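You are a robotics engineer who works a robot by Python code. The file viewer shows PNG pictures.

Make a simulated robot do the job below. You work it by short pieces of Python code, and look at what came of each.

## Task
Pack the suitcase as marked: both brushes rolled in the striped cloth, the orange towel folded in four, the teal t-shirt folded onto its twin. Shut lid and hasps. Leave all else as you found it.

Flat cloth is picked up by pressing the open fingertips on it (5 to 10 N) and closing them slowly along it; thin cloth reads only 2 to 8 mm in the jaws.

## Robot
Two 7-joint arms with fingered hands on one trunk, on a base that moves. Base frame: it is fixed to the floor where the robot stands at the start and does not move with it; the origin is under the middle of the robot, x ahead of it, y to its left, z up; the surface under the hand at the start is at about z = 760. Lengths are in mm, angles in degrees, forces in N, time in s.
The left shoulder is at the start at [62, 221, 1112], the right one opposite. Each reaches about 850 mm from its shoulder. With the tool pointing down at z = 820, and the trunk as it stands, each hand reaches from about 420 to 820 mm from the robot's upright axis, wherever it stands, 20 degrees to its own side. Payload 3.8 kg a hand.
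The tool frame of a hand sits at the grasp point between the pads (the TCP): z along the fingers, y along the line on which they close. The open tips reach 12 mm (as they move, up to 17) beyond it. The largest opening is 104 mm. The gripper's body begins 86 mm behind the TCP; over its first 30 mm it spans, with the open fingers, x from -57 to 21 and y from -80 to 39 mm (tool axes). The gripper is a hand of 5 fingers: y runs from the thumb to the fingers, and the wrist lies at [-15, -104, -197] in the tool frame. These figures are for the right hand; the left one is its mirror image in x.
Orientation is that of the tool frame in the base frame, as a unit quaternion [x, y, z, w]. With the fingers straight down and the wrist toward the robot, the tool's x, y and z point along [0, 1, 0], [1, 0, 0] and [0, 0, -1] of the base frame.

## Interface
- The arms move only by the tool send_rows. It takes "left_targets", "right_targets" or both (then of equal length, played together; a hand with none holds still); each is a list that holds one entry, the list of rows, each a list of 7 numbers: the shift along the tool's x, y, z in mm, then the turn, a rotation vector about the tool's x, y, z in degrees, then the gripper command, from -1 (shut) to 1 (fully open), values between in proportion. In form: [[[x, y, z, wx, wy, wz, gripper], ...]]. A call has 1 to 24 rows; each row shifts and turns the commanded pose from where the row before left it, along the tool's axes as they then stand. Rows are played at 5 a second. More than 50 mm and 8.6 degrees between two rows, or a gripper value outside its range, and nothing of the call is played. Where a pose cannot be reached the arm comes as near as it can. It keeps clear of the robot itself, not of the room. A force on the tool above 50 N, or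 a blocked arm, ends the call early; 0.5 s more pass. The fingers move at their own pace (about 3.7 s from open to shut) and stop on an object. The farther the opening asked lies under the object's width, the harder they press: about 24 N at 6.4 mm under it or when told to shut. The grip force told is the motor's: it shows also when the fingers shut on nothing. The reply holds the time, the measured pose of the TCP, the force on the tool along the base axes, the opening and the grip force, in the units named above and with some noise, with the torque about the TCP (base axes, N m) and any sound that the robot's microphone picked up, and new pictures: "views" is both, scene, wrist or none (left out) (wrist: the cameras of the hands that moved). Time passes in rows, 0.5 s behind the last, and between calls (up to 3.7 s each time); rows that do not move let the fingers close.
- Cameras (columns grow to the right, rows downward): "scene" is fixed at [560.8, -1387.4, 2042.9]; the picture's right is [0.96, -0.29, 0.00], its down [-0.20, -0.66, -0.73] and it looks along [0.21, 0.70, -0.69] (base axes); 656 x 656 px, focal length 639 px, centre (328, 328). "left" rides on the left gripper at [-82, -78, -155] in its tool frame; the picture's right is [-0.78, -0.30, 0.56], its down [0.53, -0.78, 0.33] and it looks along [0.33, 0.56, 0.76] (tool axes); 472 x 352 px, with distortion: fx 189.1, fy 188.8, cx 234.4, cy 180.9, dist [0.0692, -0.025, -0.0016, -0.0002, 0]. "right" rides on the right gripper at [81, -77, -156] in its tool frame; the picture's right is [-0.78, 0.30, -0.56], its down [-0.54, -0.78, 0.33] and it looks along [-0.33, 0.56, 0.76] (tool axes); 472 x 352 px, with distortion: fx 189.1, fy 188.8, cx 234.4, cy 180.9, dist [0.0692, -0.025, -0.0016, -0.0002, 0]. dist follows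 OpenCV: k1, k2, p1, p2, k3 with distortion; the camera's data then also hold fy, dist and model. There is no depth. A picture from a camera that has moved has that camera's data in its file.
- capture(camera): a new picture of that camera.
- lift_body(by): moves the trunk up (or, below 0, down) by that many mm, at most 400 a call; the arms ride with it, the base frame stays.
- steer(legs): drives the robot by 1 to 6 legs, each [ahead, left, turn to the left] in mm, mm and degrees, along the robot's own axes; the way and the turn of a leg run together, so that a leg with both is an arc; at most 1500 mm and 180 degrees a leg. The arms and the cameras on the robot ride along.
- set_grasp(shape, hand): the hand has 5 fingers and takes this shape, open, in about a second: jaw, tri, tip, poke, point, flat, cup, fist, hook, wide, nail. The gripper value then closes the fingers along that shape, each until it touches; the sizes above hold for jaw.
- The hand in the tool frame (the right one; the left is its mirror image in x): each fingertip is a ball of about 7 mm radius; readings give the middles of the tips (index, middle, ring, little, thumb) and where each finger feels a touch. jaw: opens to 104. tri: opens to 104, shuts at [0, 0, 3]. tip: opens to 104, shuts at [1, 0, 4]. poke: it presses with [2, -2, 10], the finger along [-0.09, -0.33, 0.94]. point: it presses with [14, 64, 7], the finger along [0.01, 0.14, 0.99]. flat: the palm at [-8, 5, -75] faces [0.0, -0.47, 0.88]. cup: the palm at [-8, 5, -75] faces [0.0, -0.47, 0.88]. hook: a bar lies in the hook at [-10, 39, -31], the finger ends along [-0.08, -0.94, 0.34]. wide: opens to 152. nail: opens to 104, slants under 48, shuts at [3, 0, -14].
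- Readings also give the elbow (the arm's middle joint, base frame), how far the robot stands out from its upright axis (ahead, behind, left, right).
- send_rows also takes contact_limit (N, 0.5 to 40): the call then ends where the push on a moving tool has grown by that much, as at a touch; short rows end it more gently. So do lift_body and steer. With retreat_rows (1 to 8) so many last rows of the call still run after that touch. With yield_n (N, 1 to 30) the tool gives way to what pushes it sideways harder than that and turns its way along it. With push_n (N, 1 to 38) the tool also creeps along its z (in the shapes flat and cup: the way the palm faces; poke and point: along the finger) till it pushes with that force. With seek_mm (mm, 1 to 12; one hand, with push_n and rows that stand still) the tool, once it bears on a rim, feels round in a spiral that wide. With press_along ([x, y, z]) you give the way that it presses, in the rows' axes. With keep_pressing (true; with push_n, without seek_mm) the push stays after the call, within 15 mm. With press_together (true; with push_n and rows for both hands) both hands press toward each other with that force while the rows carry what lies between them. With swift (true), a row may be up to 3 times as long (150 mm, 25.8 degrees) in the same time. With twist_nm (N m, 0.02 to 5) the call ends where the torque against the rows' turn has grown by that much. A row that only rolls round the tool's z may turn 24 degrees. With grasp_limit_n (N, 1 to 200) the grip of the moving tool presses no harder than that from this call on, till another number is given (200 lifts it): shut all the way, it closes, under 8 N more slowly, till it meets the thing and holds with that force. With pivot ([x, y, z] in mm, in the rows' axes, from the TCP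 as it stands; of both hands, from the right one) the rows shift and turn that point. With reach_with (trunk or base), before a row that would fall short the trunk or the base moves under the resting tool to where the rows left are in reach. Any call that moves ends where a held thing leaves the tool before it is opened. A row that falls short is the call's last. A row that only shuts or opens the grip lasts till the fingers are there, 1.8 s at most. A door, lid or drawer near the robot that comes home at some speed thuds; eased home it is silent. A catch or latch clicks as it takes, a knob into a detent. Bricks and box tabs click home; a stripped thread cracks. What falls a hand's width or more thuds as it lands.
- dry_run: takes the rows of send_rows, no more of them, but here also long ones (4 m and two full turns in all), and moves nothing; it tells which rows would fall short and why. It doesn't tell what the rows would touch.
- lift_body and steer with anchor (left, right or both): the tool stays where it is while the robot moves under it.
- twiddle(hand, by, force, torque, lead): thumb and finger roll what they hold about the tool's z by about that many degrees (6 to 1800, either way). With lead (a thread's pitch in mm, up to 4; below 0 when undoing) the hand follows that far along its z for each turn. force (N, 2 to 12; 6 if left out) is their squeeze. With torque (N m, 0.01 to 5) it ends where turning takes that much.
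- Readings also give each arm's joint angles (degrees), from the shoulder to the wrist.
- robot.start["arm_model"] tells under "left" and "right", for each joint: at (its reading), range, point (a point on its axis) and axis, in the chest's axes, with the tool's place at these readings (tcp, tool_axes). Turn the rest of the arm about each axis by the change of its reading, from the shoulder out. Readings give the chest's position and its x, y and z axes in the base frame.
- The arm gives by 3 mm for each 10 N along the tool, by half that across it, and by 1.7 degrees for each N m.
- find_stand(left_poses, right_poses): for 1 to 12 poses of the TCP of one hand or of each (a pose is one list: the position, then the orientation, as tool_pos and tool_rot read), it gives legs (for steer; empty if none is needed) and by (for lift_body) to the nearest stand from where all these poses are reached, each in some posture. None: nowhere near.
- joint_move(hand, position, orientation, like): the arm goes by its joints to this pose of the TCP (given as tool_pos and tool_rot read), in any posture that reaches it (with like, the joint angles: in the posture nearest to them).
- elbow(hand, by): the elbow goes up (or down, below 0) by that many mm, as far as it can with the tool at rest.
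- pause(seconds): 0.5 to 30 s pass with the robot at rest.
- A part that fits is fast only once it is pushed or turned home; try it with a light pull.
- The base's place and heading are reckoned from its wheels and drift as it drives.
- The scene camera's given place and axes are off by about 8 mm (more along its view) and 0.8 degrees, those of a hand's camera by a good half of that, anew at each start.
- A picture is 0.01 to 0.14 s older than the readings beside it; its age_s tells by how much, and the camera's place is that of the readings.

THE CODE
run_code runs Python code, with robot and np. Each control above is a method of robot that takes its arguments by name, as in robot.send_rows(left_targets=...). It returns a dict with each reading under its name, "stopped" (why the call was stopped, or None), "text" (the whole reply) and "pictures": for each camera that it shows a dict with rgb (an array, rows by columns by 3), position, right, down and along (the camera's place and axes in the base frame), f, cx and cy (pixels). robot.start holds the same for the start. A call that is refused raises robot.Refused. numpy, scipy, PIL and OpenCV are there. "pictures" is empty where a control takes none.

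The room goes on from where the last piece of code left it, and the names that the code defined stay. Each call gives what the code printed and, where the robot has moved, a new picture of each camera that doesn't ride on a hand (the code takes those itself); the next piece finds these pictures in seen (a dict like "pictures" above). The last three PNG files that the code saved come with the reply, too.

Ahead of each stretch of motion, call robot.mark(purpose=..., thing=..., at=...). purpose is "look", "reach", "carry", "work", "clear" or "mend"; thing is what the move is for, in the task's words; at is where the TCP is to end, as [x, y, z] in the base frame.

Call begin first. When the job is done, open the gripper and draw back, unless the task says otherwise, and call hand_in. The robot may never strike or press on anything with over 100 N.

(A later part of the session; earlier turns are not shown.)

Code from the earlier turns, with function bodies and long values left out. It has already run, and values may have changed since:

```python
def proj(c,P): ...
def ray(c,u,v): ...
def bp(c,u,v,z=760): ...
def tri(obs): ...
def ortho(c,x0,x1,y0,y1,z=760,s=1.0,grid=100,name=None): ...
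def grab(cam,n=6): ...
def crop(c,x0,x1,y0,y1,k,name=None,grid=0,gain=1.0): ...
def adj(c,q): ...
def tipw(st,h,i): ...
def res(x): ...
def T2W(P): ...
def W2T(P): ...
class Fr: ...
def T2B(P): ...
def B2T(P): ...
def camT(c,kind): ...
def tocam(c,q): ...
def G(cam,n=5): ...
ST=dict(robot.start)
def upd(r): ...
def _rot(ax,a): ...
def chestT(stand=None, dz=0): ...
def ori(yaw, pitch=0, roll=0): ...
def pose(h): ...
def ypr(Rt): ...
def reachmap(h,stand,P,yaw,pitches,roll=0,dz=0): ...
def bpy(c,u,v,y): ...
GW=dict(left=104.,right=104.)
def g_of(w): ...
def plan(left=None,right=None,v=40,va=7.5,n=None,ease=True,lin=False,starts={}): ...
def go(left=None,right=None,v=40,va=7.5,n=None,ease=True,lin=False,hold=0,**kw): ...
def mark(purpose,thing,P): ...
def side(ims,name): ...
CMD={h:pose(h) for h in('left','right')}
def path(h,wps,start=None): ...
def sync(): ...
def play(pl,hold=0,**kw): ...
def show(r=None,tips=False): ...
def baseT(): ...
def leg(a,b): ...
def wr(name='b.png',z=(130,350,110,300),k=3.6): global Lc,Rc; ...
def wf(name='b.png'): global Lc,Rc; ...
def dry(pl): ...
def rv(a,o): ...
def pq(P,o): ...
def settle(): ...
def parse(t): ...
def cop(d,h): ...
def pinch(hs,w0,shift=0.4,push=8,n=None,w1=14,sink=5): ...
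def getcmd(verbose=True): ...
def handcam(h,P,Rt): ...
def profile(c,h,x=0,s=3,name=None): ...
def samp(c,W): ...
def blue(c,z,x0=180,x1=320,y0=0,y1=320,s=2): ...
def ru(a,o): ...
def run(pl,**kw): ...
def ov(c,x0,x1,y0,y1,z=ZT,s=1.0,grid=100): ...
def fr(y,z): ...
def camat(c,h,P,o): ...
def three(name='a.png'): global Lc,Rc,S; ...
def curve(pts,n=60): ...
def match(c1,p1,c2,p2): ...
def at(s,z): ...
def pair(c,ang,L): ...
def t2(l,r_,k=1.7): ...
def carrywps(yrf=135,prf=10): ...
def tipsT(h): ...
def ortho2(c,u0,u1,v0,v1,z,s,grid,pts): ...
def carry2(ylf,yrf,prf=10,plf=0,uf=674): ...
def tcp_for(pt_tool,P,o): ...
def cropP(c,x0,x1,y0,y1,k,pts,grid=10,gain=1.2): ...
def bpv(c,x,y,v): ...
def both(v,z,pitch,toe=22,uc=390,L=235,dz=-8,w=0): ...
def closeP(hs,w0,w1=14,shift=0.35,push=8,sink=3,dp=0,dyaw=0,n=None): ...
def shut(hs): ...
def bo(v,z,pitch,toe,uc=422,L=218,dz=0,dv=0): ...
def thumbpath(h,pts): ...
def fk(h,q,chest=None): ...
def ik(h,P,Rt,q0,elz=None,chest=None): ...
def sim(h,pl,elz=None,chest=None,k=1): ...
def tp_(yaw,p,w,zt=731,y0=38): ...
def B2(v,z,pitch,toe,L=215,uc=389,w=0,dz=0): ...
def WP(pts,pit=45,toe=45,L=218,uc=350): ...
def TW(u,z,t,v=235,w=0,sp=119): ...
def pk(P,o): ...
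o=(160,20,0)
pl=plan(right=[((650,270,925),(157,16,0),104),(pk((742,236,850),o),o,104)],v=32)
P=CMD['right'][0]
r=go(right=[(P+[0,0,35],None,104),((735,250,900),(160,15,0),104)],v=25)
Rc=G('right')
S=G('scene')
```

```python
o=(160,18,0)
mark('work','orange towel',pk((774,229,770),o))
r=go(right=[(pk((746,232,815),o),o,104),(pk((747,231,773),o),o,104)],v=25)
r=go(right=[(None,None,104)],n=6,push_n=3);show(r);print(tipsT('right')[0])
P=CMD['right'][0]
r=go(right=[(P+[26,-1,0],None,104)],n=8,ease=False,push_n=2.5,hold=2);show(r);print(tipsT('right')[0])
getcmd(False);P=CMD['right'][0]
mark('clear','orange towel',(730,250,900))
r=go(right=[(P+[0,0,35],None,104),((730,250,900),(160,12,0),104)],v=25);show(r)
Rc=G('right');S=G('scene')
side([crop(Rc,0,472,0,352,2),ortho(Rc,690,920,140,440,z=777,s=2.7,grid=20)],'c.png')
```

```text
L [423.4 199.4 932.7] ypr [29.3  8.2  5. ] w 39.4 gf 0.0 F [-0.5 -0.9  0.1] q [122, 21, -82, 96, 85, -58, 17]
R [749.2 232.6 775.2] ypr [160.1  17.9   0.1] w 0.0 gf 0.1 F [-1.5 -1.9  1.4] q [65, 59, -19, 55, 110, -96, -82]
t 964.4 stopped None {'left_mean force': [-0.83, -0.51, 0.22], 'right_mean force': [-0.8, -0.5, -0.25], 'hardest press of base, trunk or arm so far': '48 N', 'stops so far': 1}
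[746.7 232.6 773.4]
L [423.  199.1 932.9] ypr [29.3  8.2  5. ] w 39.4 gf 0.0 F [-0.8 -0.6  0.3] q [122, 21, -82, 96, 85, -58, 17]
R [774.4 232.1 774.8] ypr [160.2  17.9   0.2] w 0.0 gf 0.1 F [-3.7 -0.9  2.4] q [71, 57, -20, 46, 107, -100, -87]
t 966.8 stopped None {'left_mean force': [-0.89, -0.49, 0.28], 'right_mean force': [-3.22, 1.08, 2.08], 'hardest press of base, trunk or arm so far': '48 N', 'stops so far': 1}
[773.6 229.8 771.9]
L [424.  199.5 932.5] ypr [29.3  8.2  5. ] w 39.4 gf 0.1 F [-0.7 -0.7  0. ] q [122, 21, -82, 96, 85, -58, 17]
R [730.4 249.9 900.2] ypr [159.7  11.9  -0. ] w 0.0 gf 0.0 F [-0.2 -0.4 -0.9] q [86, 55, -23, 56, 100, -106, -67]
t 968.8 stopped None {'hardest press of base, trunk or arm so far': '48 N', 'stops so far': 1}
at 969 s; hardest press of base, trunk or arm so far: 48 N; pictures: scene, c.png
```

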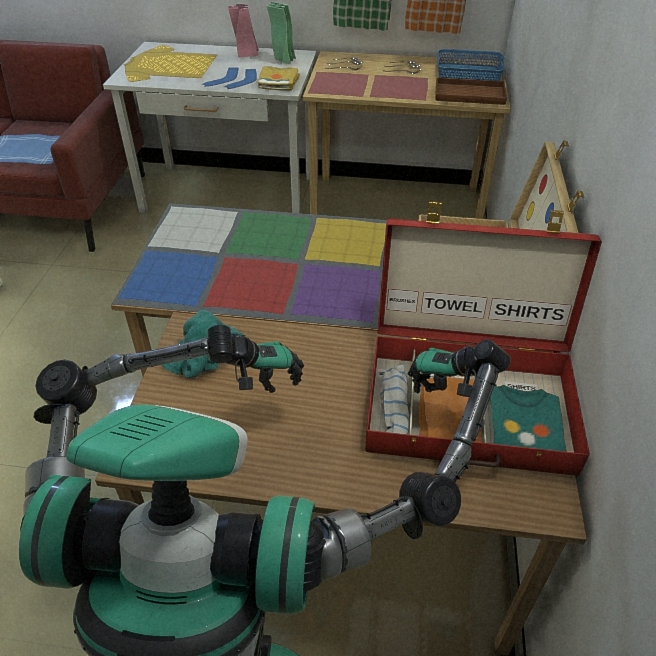

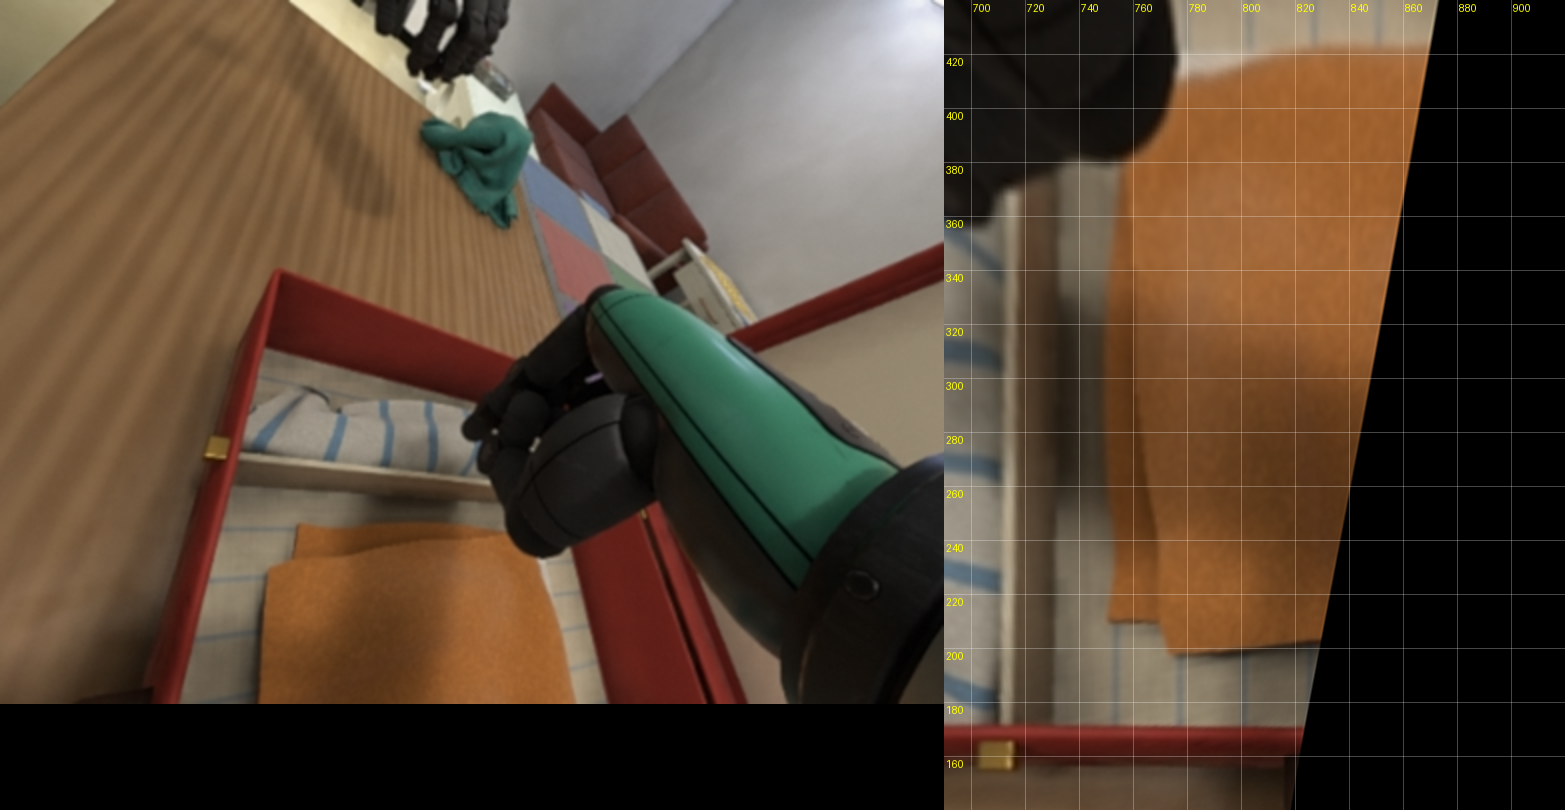

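```python
r=upd(robot.set_grasp(shape='jaw',hand='right'));GW['right']=104;getcmd()
pl=plan(left=[((250,215,950),(45,12,2),50),((90,250,950),(65,15,0),60)],right=[((540,270,950),(150,12,0),80),((350,330,940),(135,15,0),60)],v=40)
print(dry(pl))
mark('reach','teal t-shirt',(90,250,950))
r=run(pl);show(r);print(B2T(ST['right_elbow']),B2T(ST['left_elbow']))
wf('w0.png');S=G('scene')
crop(S,140,270,290,400,9,'c.png',grid=10,gain=1.5)
```

```text
left cmd [416.4 202.  932.3] [29.3  8.2  5.1] tracked [416.3 202.2 932.3] meas [423.7 199.6 932.6]
right cmd [726.5 251.3 902. ] [160.  12.   0.] tracked [730. 250. 900.] meas [730.5 249.8 899.7]
every row is in reach
!! off by left [ 7.4 -1.8  0.4]
!! off by right [ 3.1 -1.6 -2.3]
L [ 97.4 248.2 950.4] ypr [64.9 15.1 -0.1] w 60.1 gf 0.1 F [-0.4 -1.   0.4] q [119, 70, -78, 114, 83, -58, 23]
R [353.1 328.4 937.7] ypr [134.9  14.7   0.1] w 59.2 gf 0.1 F [-0.3 -0.6 -0.7] q [92, 29, -43, 88, 68, -74, 1]
t 972.8 stopped None {'hardest press of base, trunk or arm so far': '48 N', 'stops so far': 1}
[647.7  20.  922. ] [-182.2 -123.5 1010. ]
at 973 s; hardest press of base, trunk or arm so far: 48 N; pictures: scene, w0.png, c.png
```

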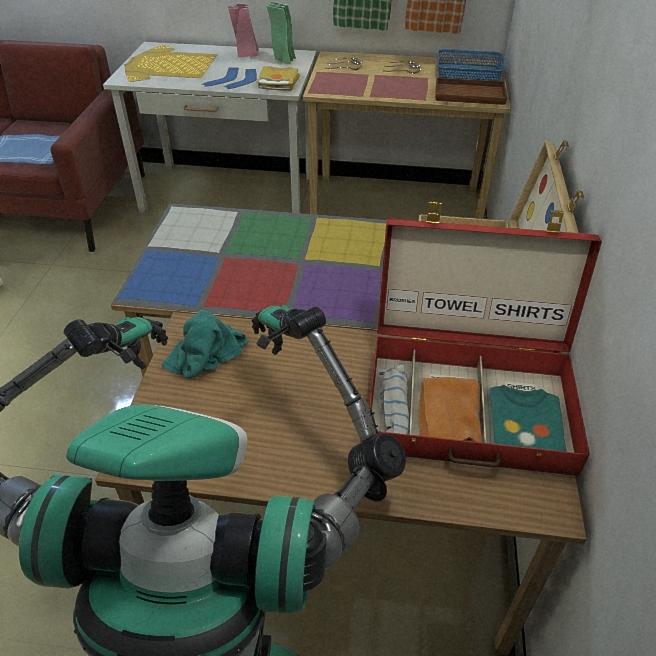

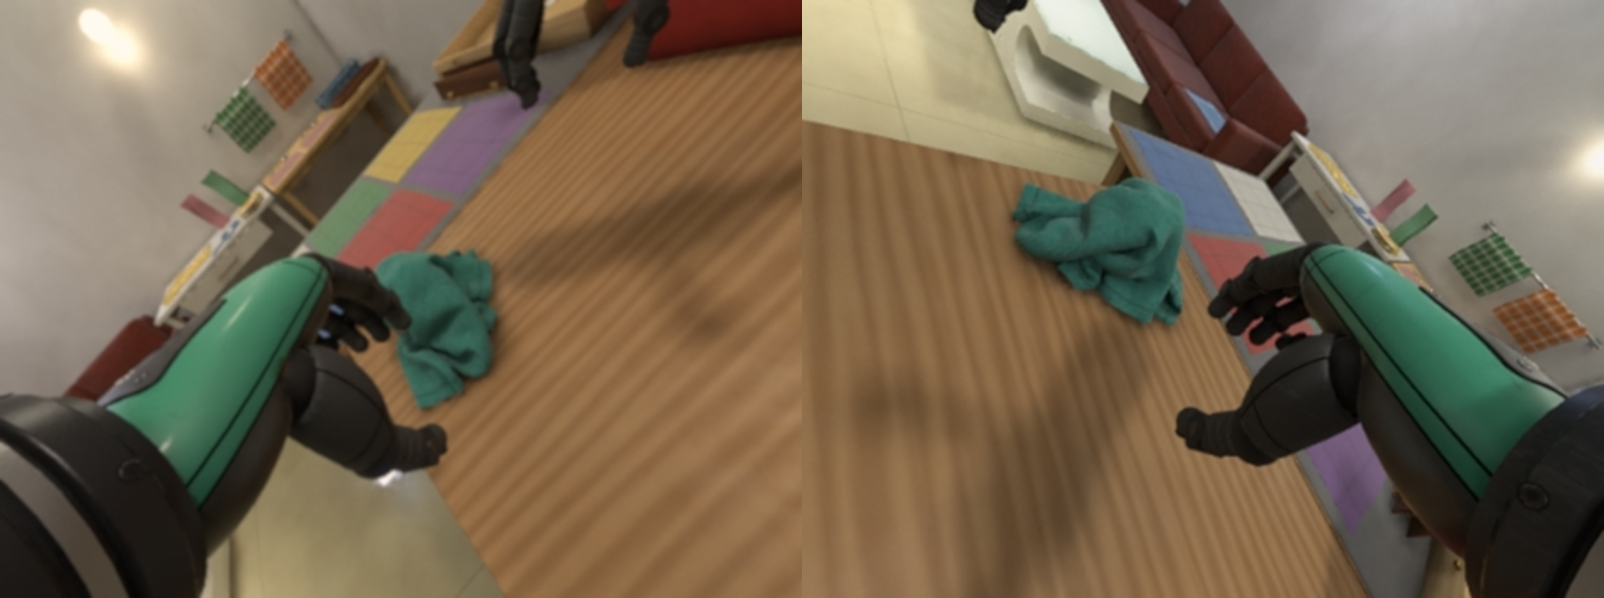

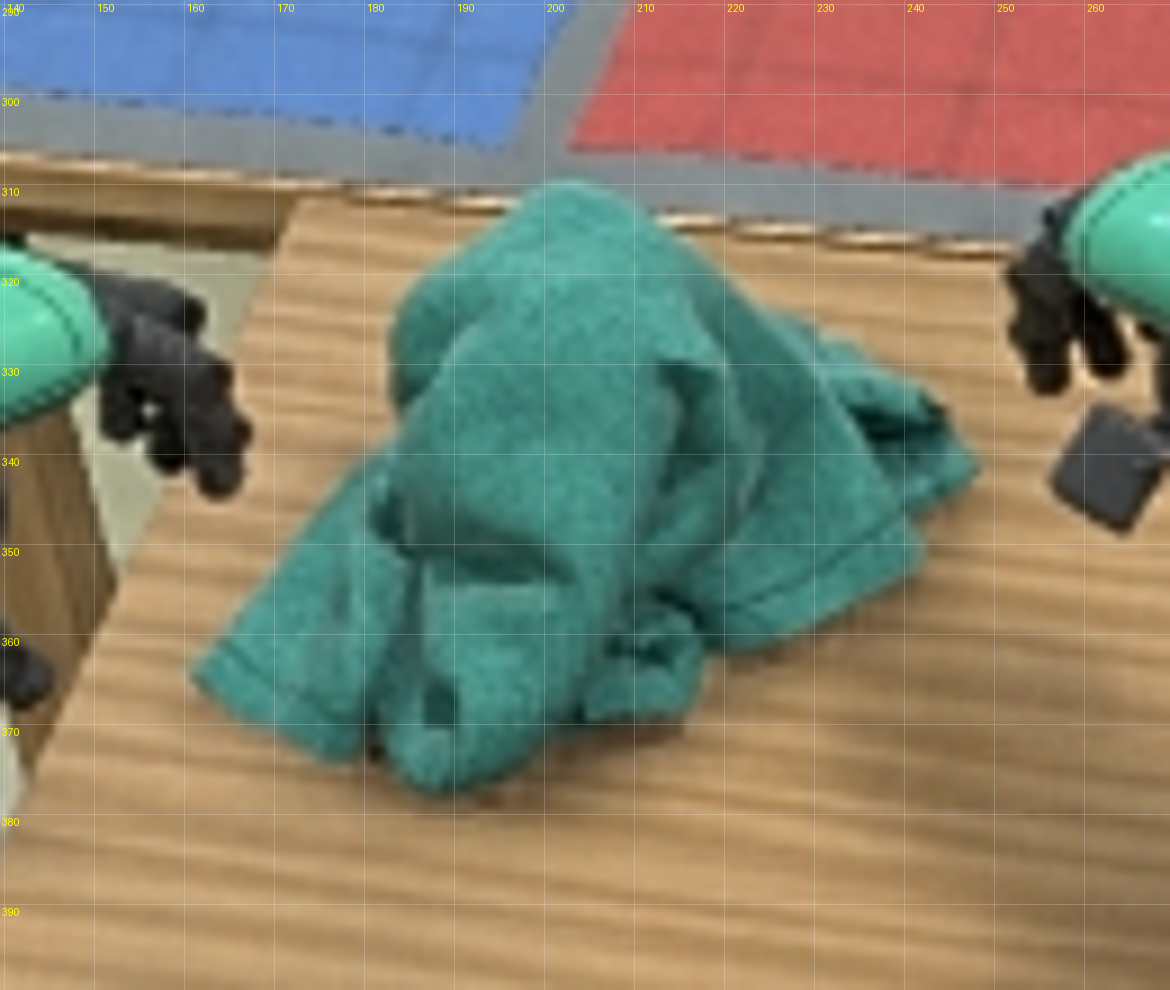

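```python
sync()
Lc=G('left',8);Rc=G('right',8)
side([crop(Lc,205,305,135,250,8,grid=10,gain=1.7),crop(Rc,115,235,90,205,8,grid=10,gain=1.7)],'a.png')
side([ortho(Lc,0,320,300,600,z=775,s=2,grid=20),ortho(Rc,0,320,300,600,z=775,s=2,grid=20),ortho(S,0,300,300,600,z=775,s=2,grid=20)],'b.png')
```

```text
at 973 s; hardest press of base, trunk or arm so far: 48 N; pictures: a.png, b.png
```

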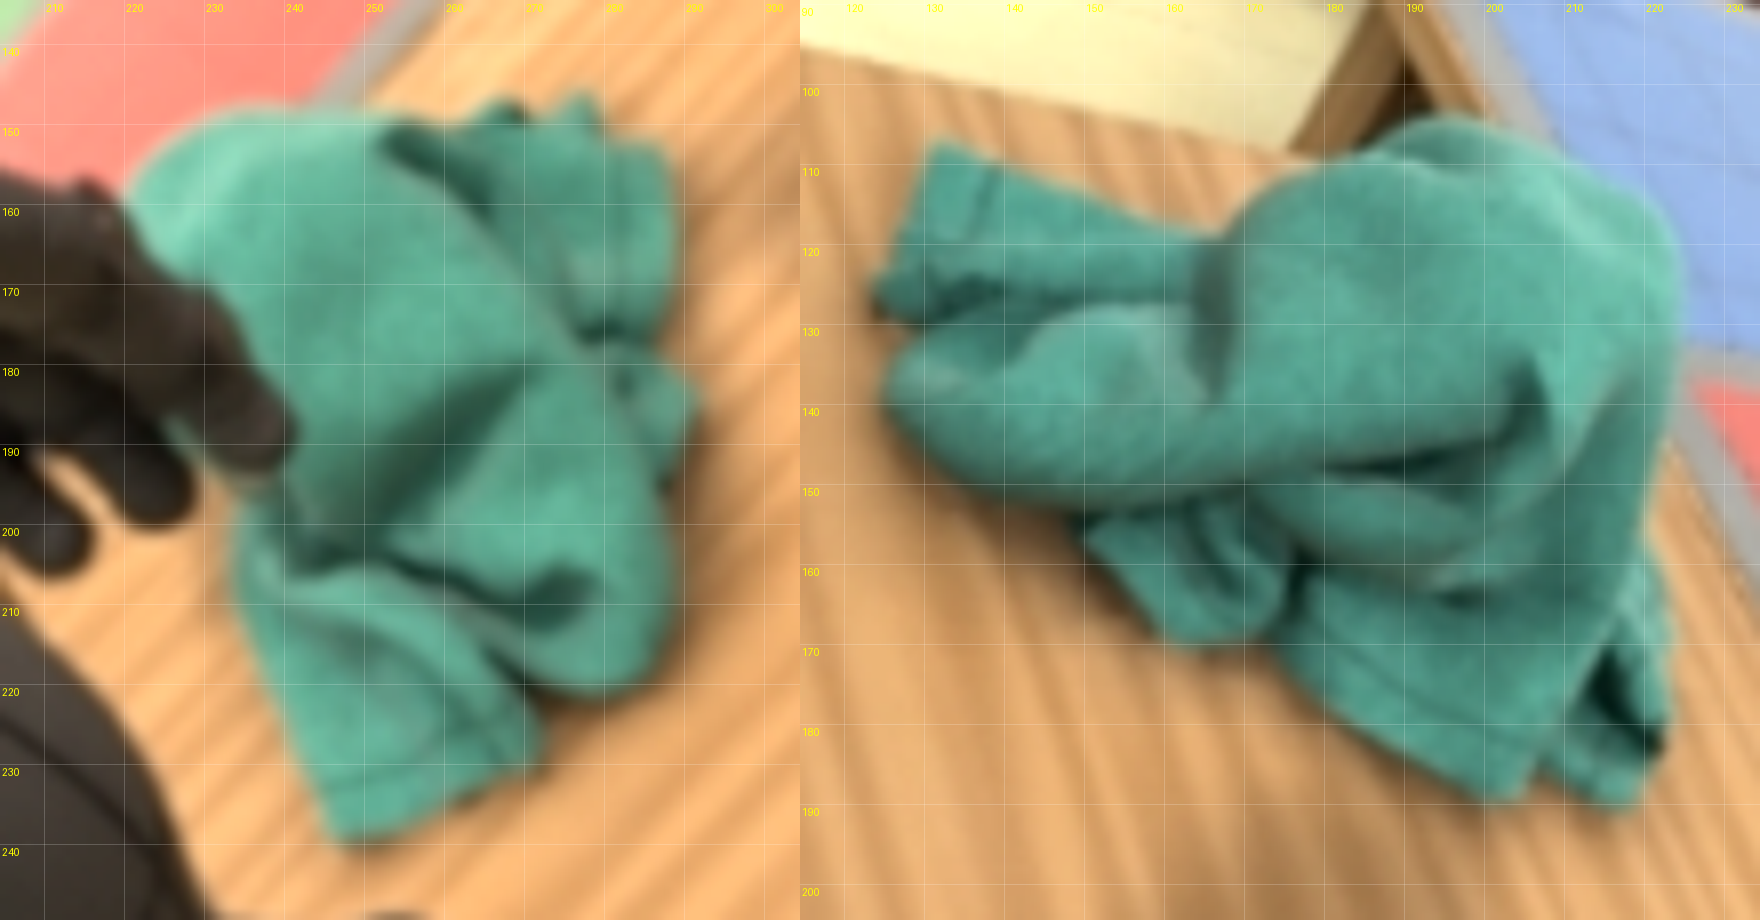

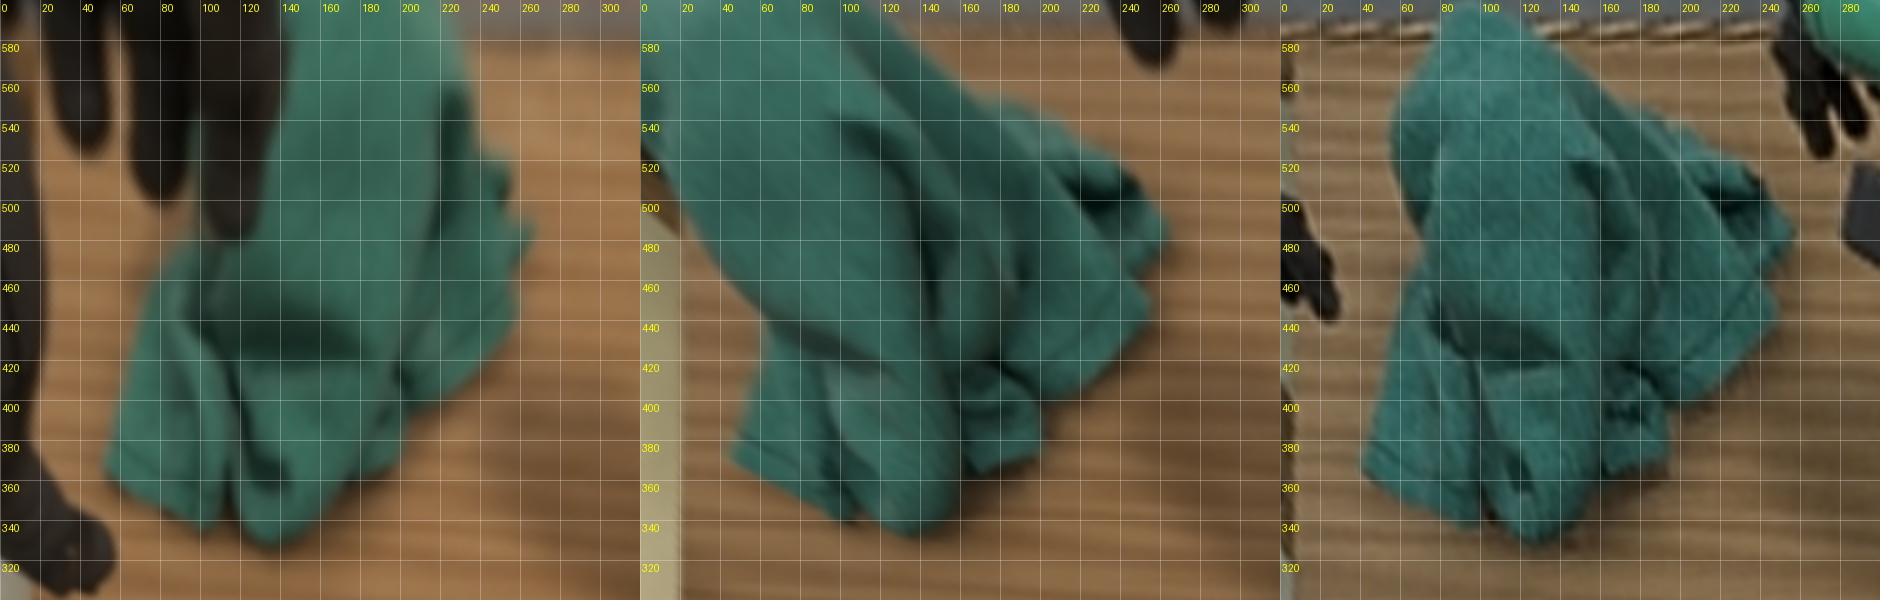

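```python
pl=plan(left=[((55,365,850),(30,8,0),50)],right=[((235,375,860),(145,12,0),50)],v=28);print(dry(pl))
mark('reach','teal t-shirt',(62,380,778))
r=run(pl);show(r)
Lc=G('left',8);Rc=G('right',8)
side([crop(Lc,130,400,110,352,3.5,grid=10,gain=1.6),crop(Rc,100,370,100,342,3.5,grid=10,gain=1.6)],'a.png')
side([ortho(Lc,0,320,300,600,z=775,s=2.9,grid=20),ortho(Rc,0,320,300,600,z=775,s=2.9,grid=20)],'b.png')
```

```text
every row is in reach
!! off by left [-7.3  1.6 -0.4]
L [ 47.7 366.6 849.6] ypr [30.2  8.1  0.1] w 50.2 gf 0.0 F [-0.6 -0.7  0.2] q [107, 43, -74, 53, 115, -71, -54]
R [235.5 375.7 859.7] ypr [145.   12.3  -0.2] w 50.5 gf 0.0 F [-0.4 -0.6 -0.6] q [94, 7, -49, 58, 68, -64, -17]
t 975.6 stopped None {'hardest press of base, trunk or arm so far': '48 N', 'stops so far': 1}
at 976 s; hardest press of base, trunk or arm so far: 48 N; pictures: scene, a.png, b.png
```

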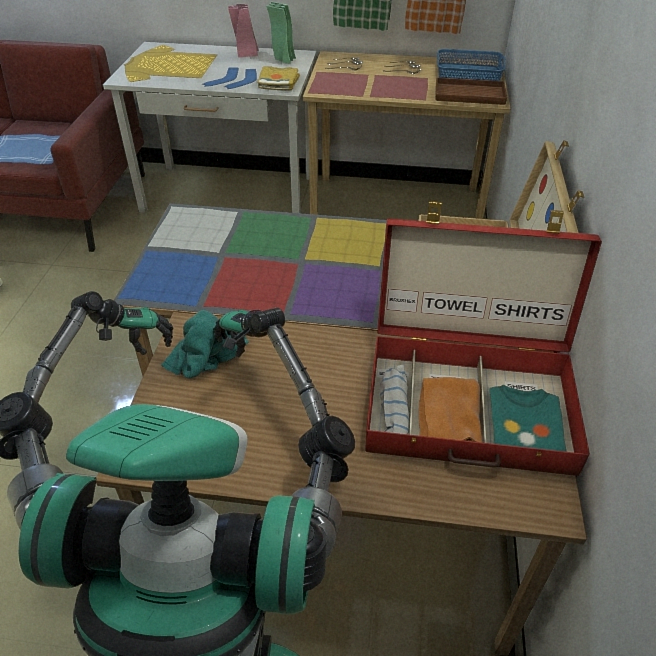

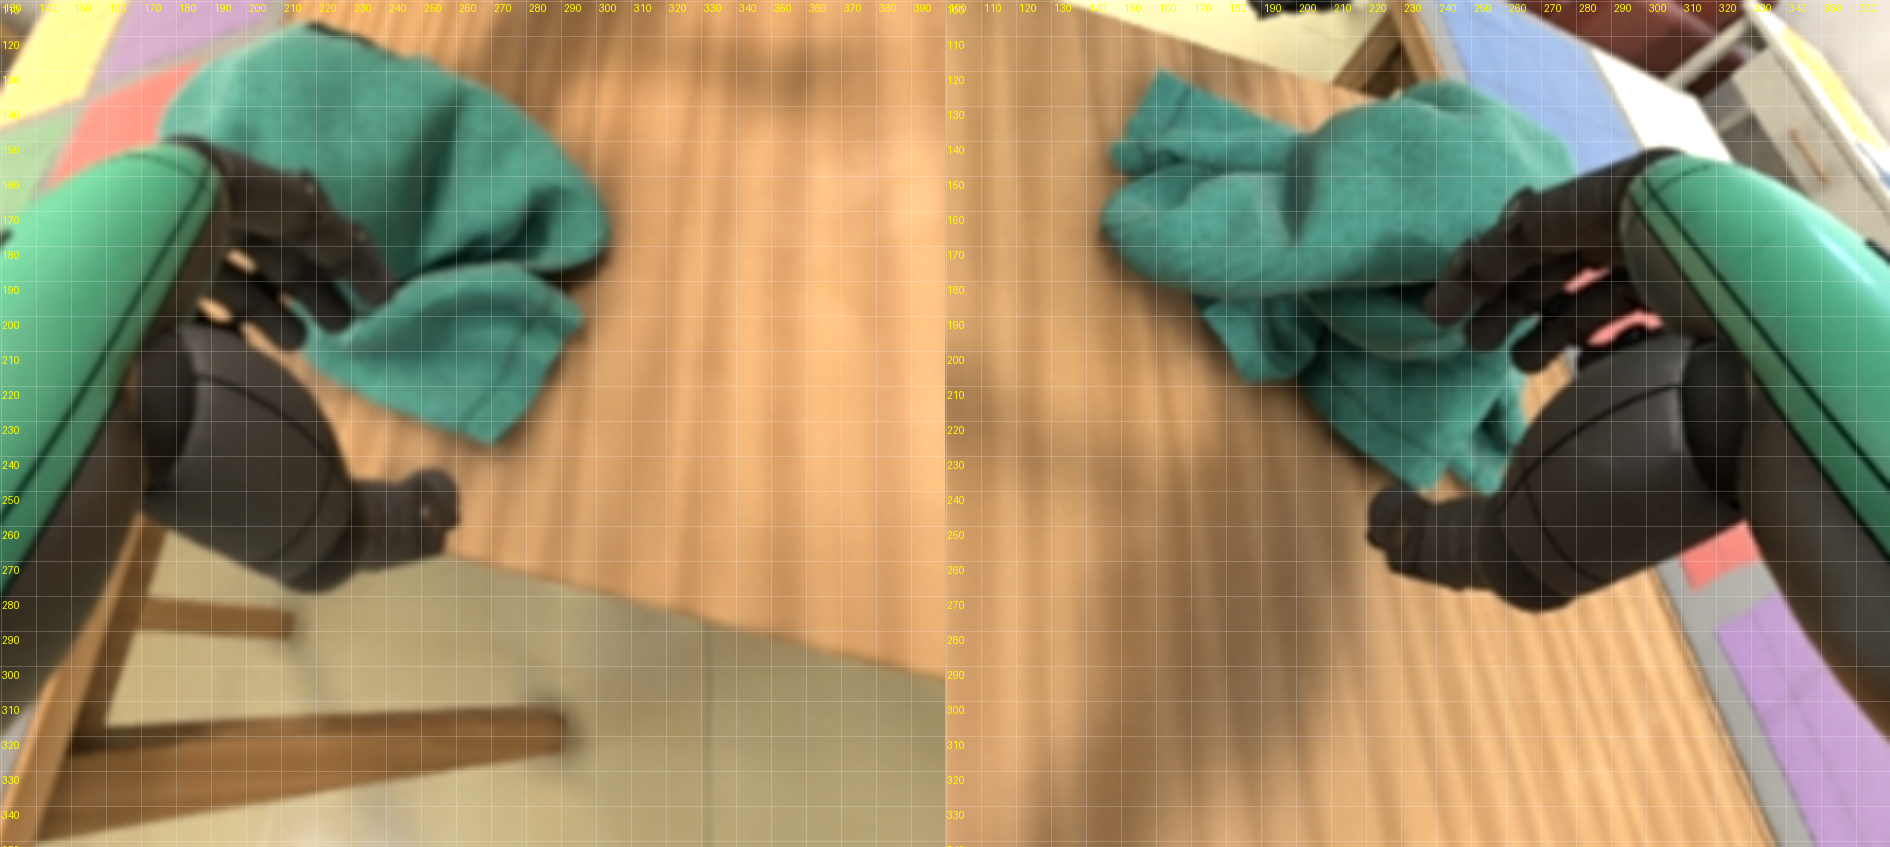

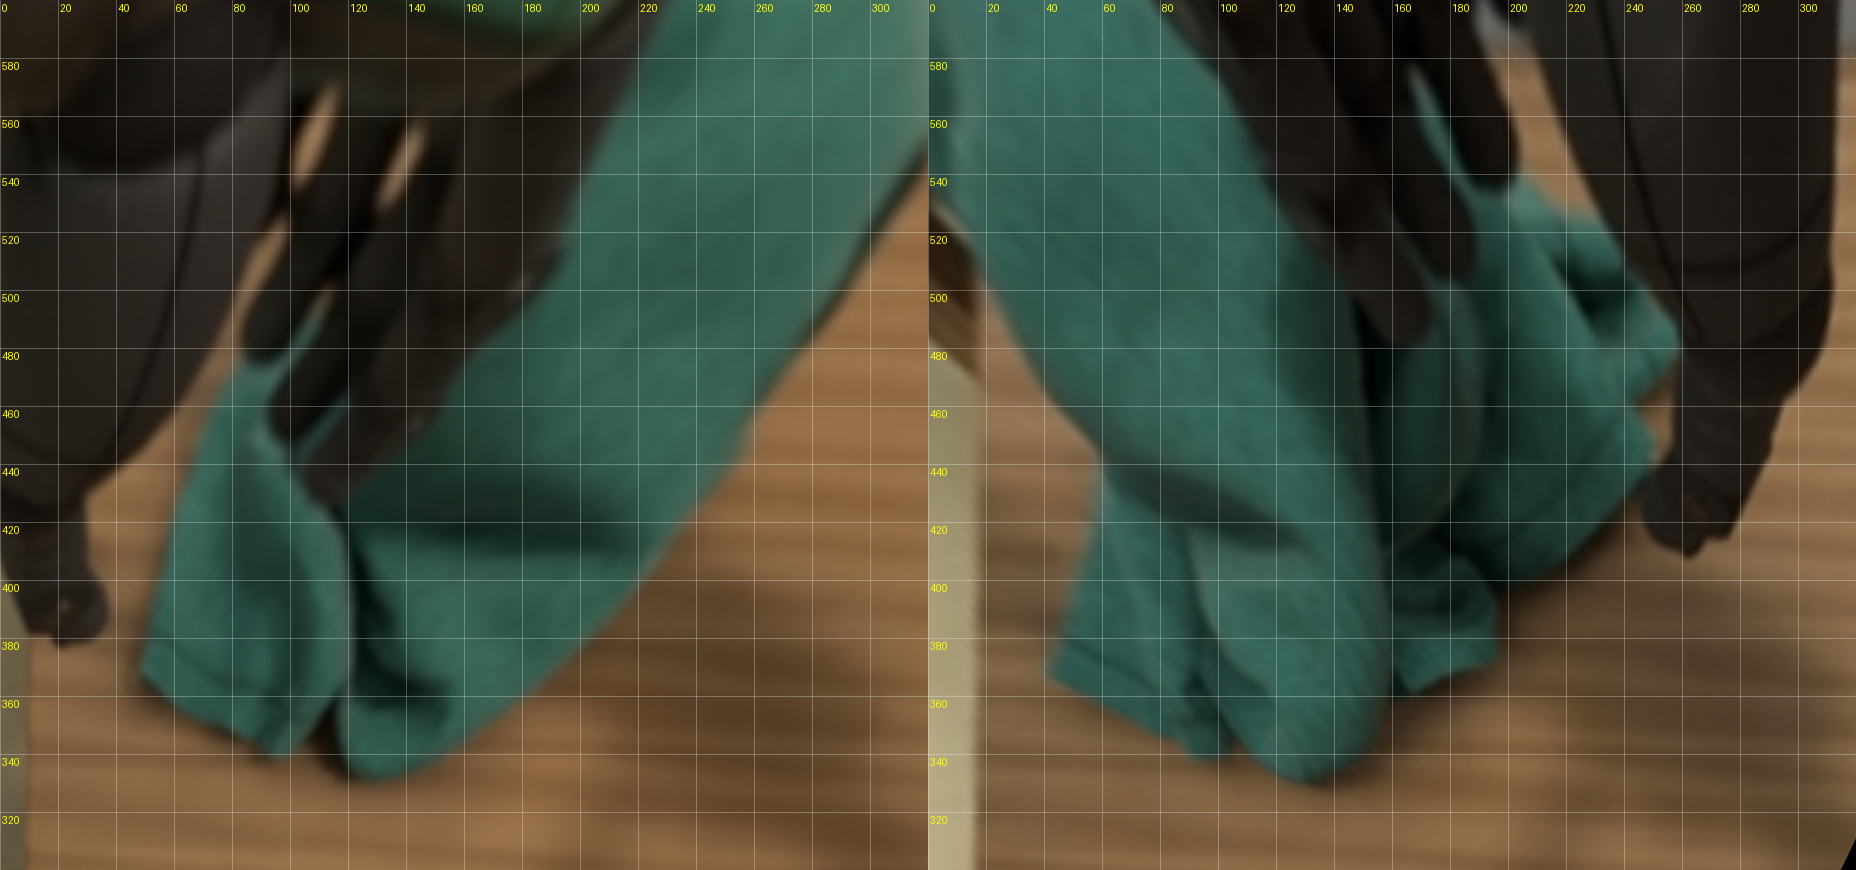

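```python
getcmd()
pl=plan(left=[((72,380,815),(27,3,0),40),((75,382,792),(25,1,0),36)],right=[((262,440,860),(135,18,0),50),((262,478,835),(128,22,0),50)],v=22);print(dry(pl))
mark('reach','teal t-shirt',(75,382,778))
r=run(pl);show(r);print(tipsT('left')[[0,1,4]],tipsT('right')[[0,1,4]])
Lc=G('left',8);Rc=G('right',8);S=G('scene')
side([crop(Lc,160,340,110,290,5,grid=10,gain=1.6),crop(Rc,130,310,120,300,5,grid=10,gain=1.9)],'a.png')
side([ortho(Lc,0,200,300,500,z=772,s=4,grid=20),ortho(Rc,120,320,380,580,z=775,s=4,grid=20)],'b.png')
```

```text
left cmd [ 46.8 366.5 849.5] [30.   7.8  0.1] tracked [ 55. 365. 850.] meas [ 47.7 366.6 849.6]
right cmd [235.6 375.5 859.9] [145.1  12.2  -0.1] tracked [235. 375. 860.] meas [235.5 375.7 859.7]
every row is in reach
L [ 75.4 382.1 792.4] ypr [25.4  1.  -0. ] w 37.8 gf 0.1 F [-0.4 -0.6  0.2] q [106, 30, -76, 39, 111, -74, -61]
R [262.2 478.3 834.9] ypr [127.9  22.    0.1] w 50.5 gf 0.1 F [-0.3 -0.3 -0.6] q [97, -1, -46, 34, 62, -43, -18]
t 977.4 stopped None {'hardest press of base, trunk or arm so far': '48 N', 'stops so far': 1}
[[101.  388.1 788.2]
 [ 93.  402.4 788.6]
 [ 51.7 371.4 789.1]] [[238.5 499.5 843.1]
 [252.4 509.5 843.9]
 [280.3 455.  820.2]]
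at 978 s; hardest press of base, trunk or arm so far: 48 N; pictures: scene, a.png, b.png
```

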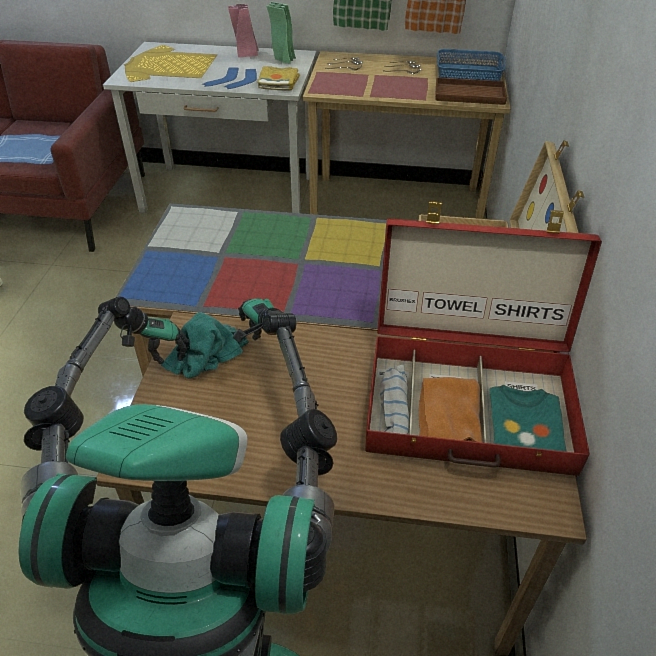

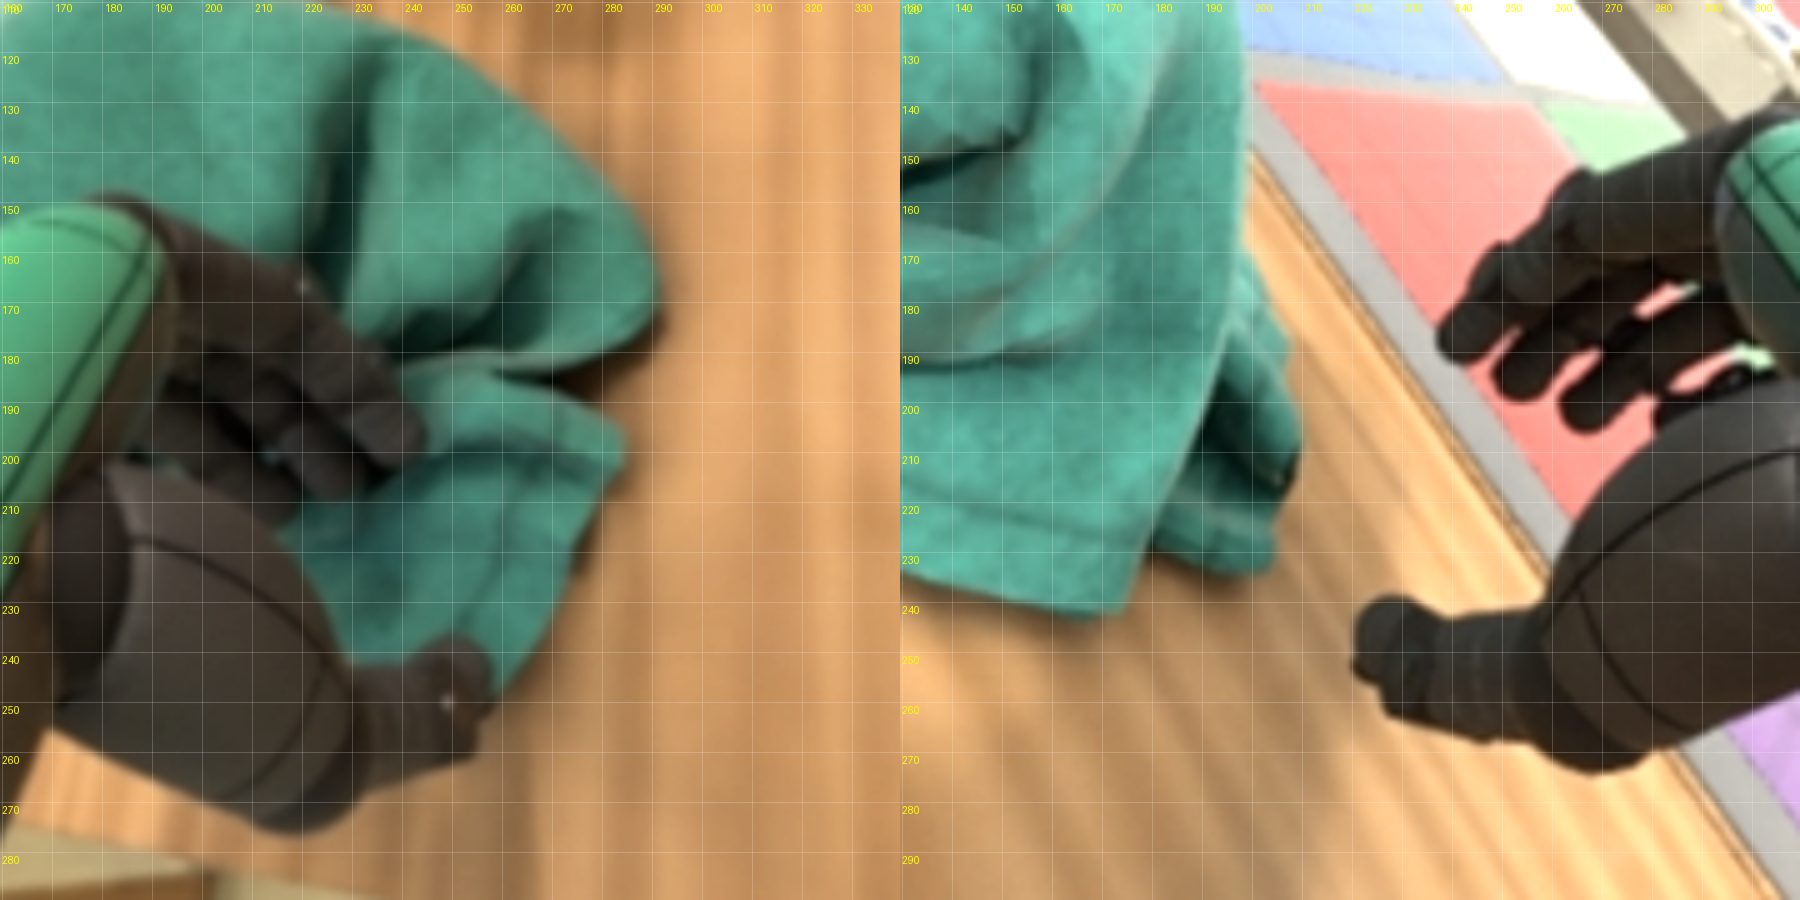

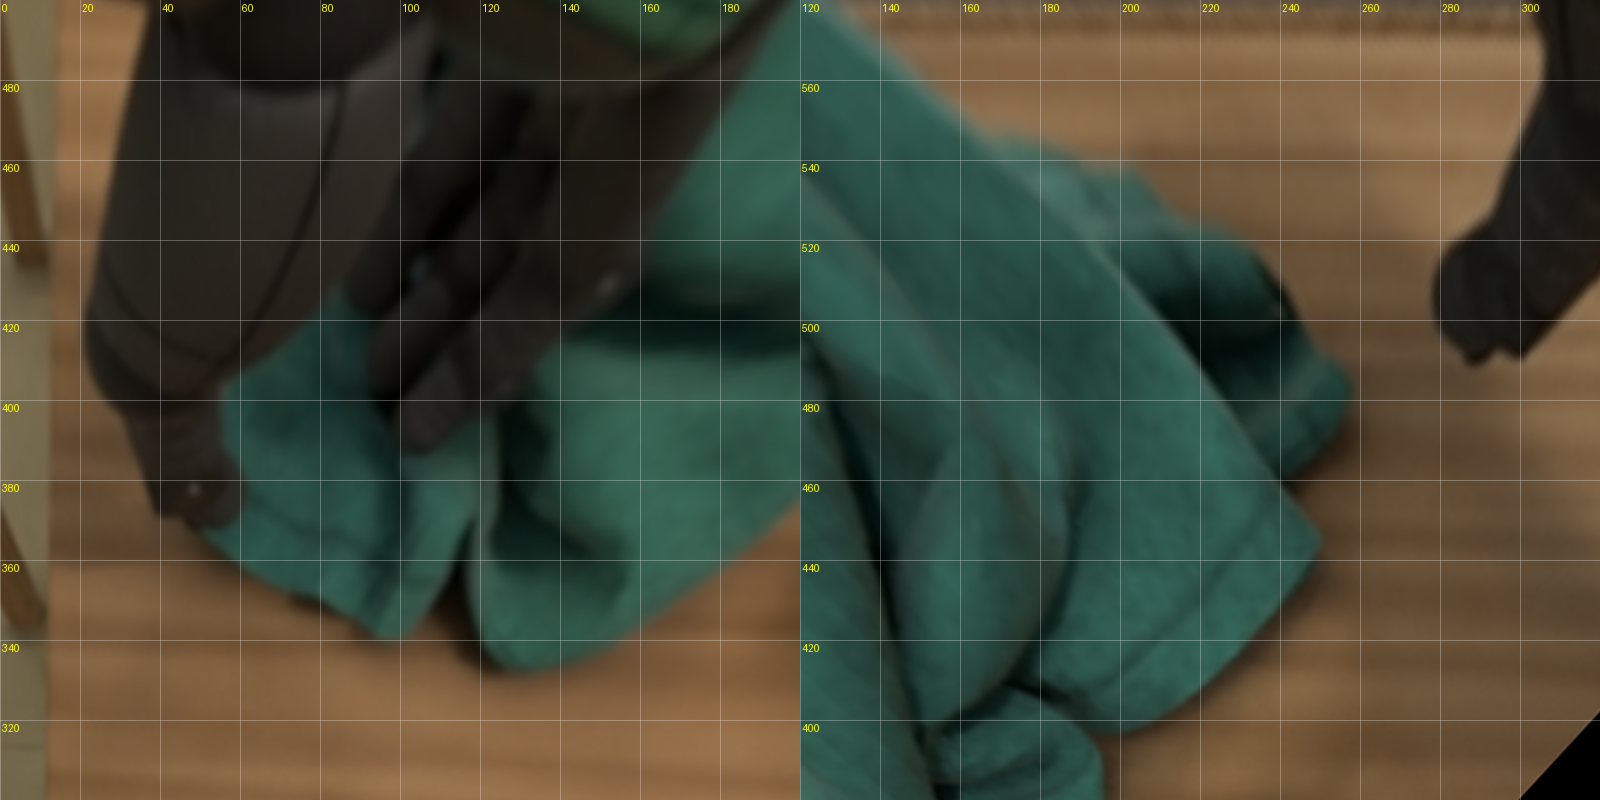

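```python
pl=plan(right=[((226,450,815),(145,10,-6),40),((218,446,790),(148,3,-8),36)],left=[((75,382,790),(25,1,0),36),((75,382,784),(25,0,0),36)],v=16);print(dry(pl))
mark('reach','teal t-shirt',(218,446,778))
r=run(pl)
r=go(left=[(None,None,36)],right=[(None,None,36)],n=7,push_n=7);show(r)
print([cop(ST,h) for h in('left','right')]);print(tipsT('left')[[0,1,4]],tipsT('right')[[0,1,4]])
Lc=G('left',8);Rc=G('right',8)
side([crop(Lc,160,340,110,290,5,grid=10,gain=1.6),crop(Rc,130,310,120,300,5,grid=10,gain=1.9)],'a.png')
```

```text
right hand would fall short: row 3, 4, 5, 6 (row 3: the arm is stretched; short by 6.0 mm and 3.0 degrees; no clear posture reaches the last pose from here; it does with the base 100.0 mm ahead and 0.0 to the left; it does with the tool turned by [29.0, -6.0, 2.0] degrees about the base axes; with reach_with the robot looks for a place from which the rows are in reach)
NOT RUN: right hand would fall short: row 3, 4, 5, 6 (row 3: the arm is stretched; short by 6.0 mm and 3.0 degrees; no clear posture reaches the last pose from here; it does with the base 100.0 mm ahead and 0.0 to the left; it does with the tool turned by [29.0, -6.0, 2.0] degrees about the base axes; with reach_with the robot looks for a place from which the rows are in reach)
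Traceback (most recent call last):
  File "code319", line 3, in <module>
    r=run(pl)
  File "code61", line 4, in run
    if 'short' in t or 'would' in t: print('NOT RUN:',t);raise RuntimeError('reach')
                                                         ^^^^^^^^^^^^^^^^^^^^^^^^^^^
RuntimeError: reach
at 978 s; hardest press of base, trunk or arm so far: 48 N; pictures: scene
```

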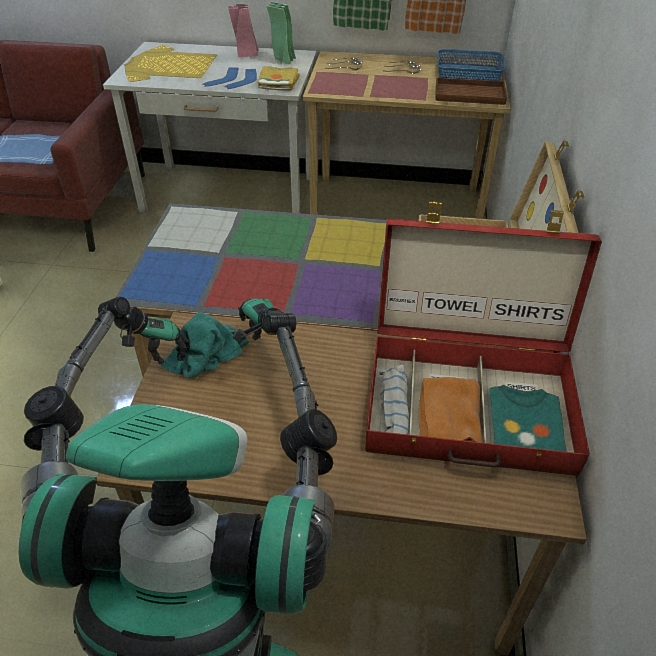

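```python
for o in ((140,8,-16),(135,10,-14),(150,8,-22),(130,14,-10),(145,10,-18),(160,5,-25)):
    pl=plan(right=[((226,450,815),(o[0],o[1]+6,o[2]),40),((220,444,776),o,36)],v=16);print(o,dry(pl)[:110])
```

```text
(140, 8, -16) every row is in reach
(135, 10, -14) every row is in reach
(150, 8, -22) every row is in reach
(130, 14, -10) every row is in reach
(145, 10, -18) every row is in reach
(160, 5, -25) every row is in reach
at 978 s; hardest press of base, trunk or arm so far: 48 N; pictures: scene
```

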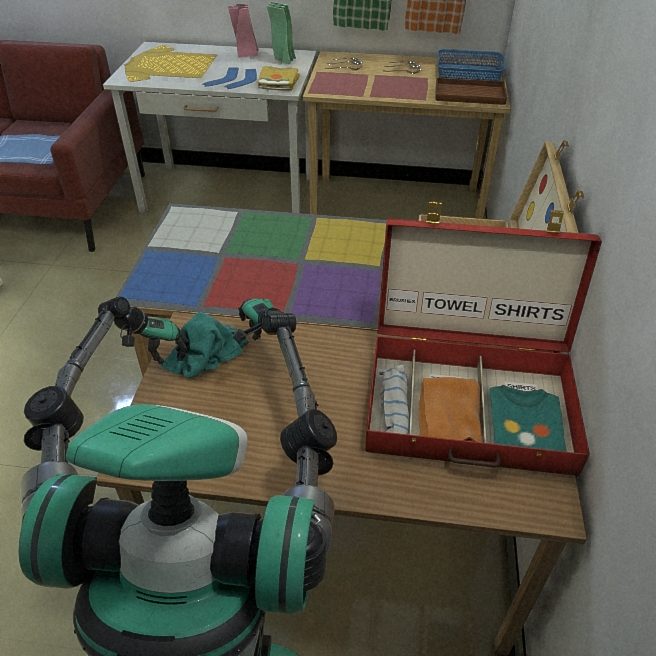

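```python
pl=plan(right=[((226,450,815),(148,12,-16),40),((219,443,788),(150,5,-23),36)],left=[((75,382,790),(25,1,0),36),((75,382,783),(25,0,0),36)],v=16);print(dry(pl))
mark('reach','teal t-shirt',(219,444,778))
r=run(pl)
r=go(left=[(None,None,36)],right=[(None,None,36)],n=7,push_n=7);show(r)
print([cop(ST,h) for h in('left','right')]);print(tipsT('left')[[0,1,4]],tipsT('right')[[0,1,4]])
Lc=G('left',8);Rc=G('right',8)
side([crop(Lc,160,340,110,290,5,grid=10,gain=1.6),crop(Rc,130,310,120,300,5,grid=10,gain=1.9)],'a.png')
```

```text
every row is in reach
L [ 76.2 381.9 778.6] ypr [25.1  0.7  0.1] w 37.5 gf 0.1 F [-0.1 -1.   6.4] q [105, 30, -79, 38, 114, -72, -62]
R [220.1 447.2 778. ] ypr [150.2   5.2 -22.9] w 38.4 gf 1.7 F [-1.2 -0.8  2.5] q [104, -11, -73, 20, 78, -44, -42]
t 981.5 stopped None {'left_mean force': [-0.69, -0.41, 4.26], 'right_mean force': [-0.77, -0.65, 1.39], 'hardest press of base, trunk or arm so far': '48 N', 'stops so far': 1}
[(array([-0.9, -0.4, -6.4]), array([ 4.2, 36.7])), (array([ 0.2,  0.9, -2.7]), array([-48.1,  21.5]))]
[[101.3 388.6 774.9]
 [ 93.8 402.1 774.7]
 [ 52.4 371.3 775.4]] [[195.6 455.2 774.5]
 [204.2 468.7 779.9]
 [242.9 435.9 773.8]]
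at 982 s; hardest press of base, trunk or arm so far: 48 N; pictures: scene, a.png
```

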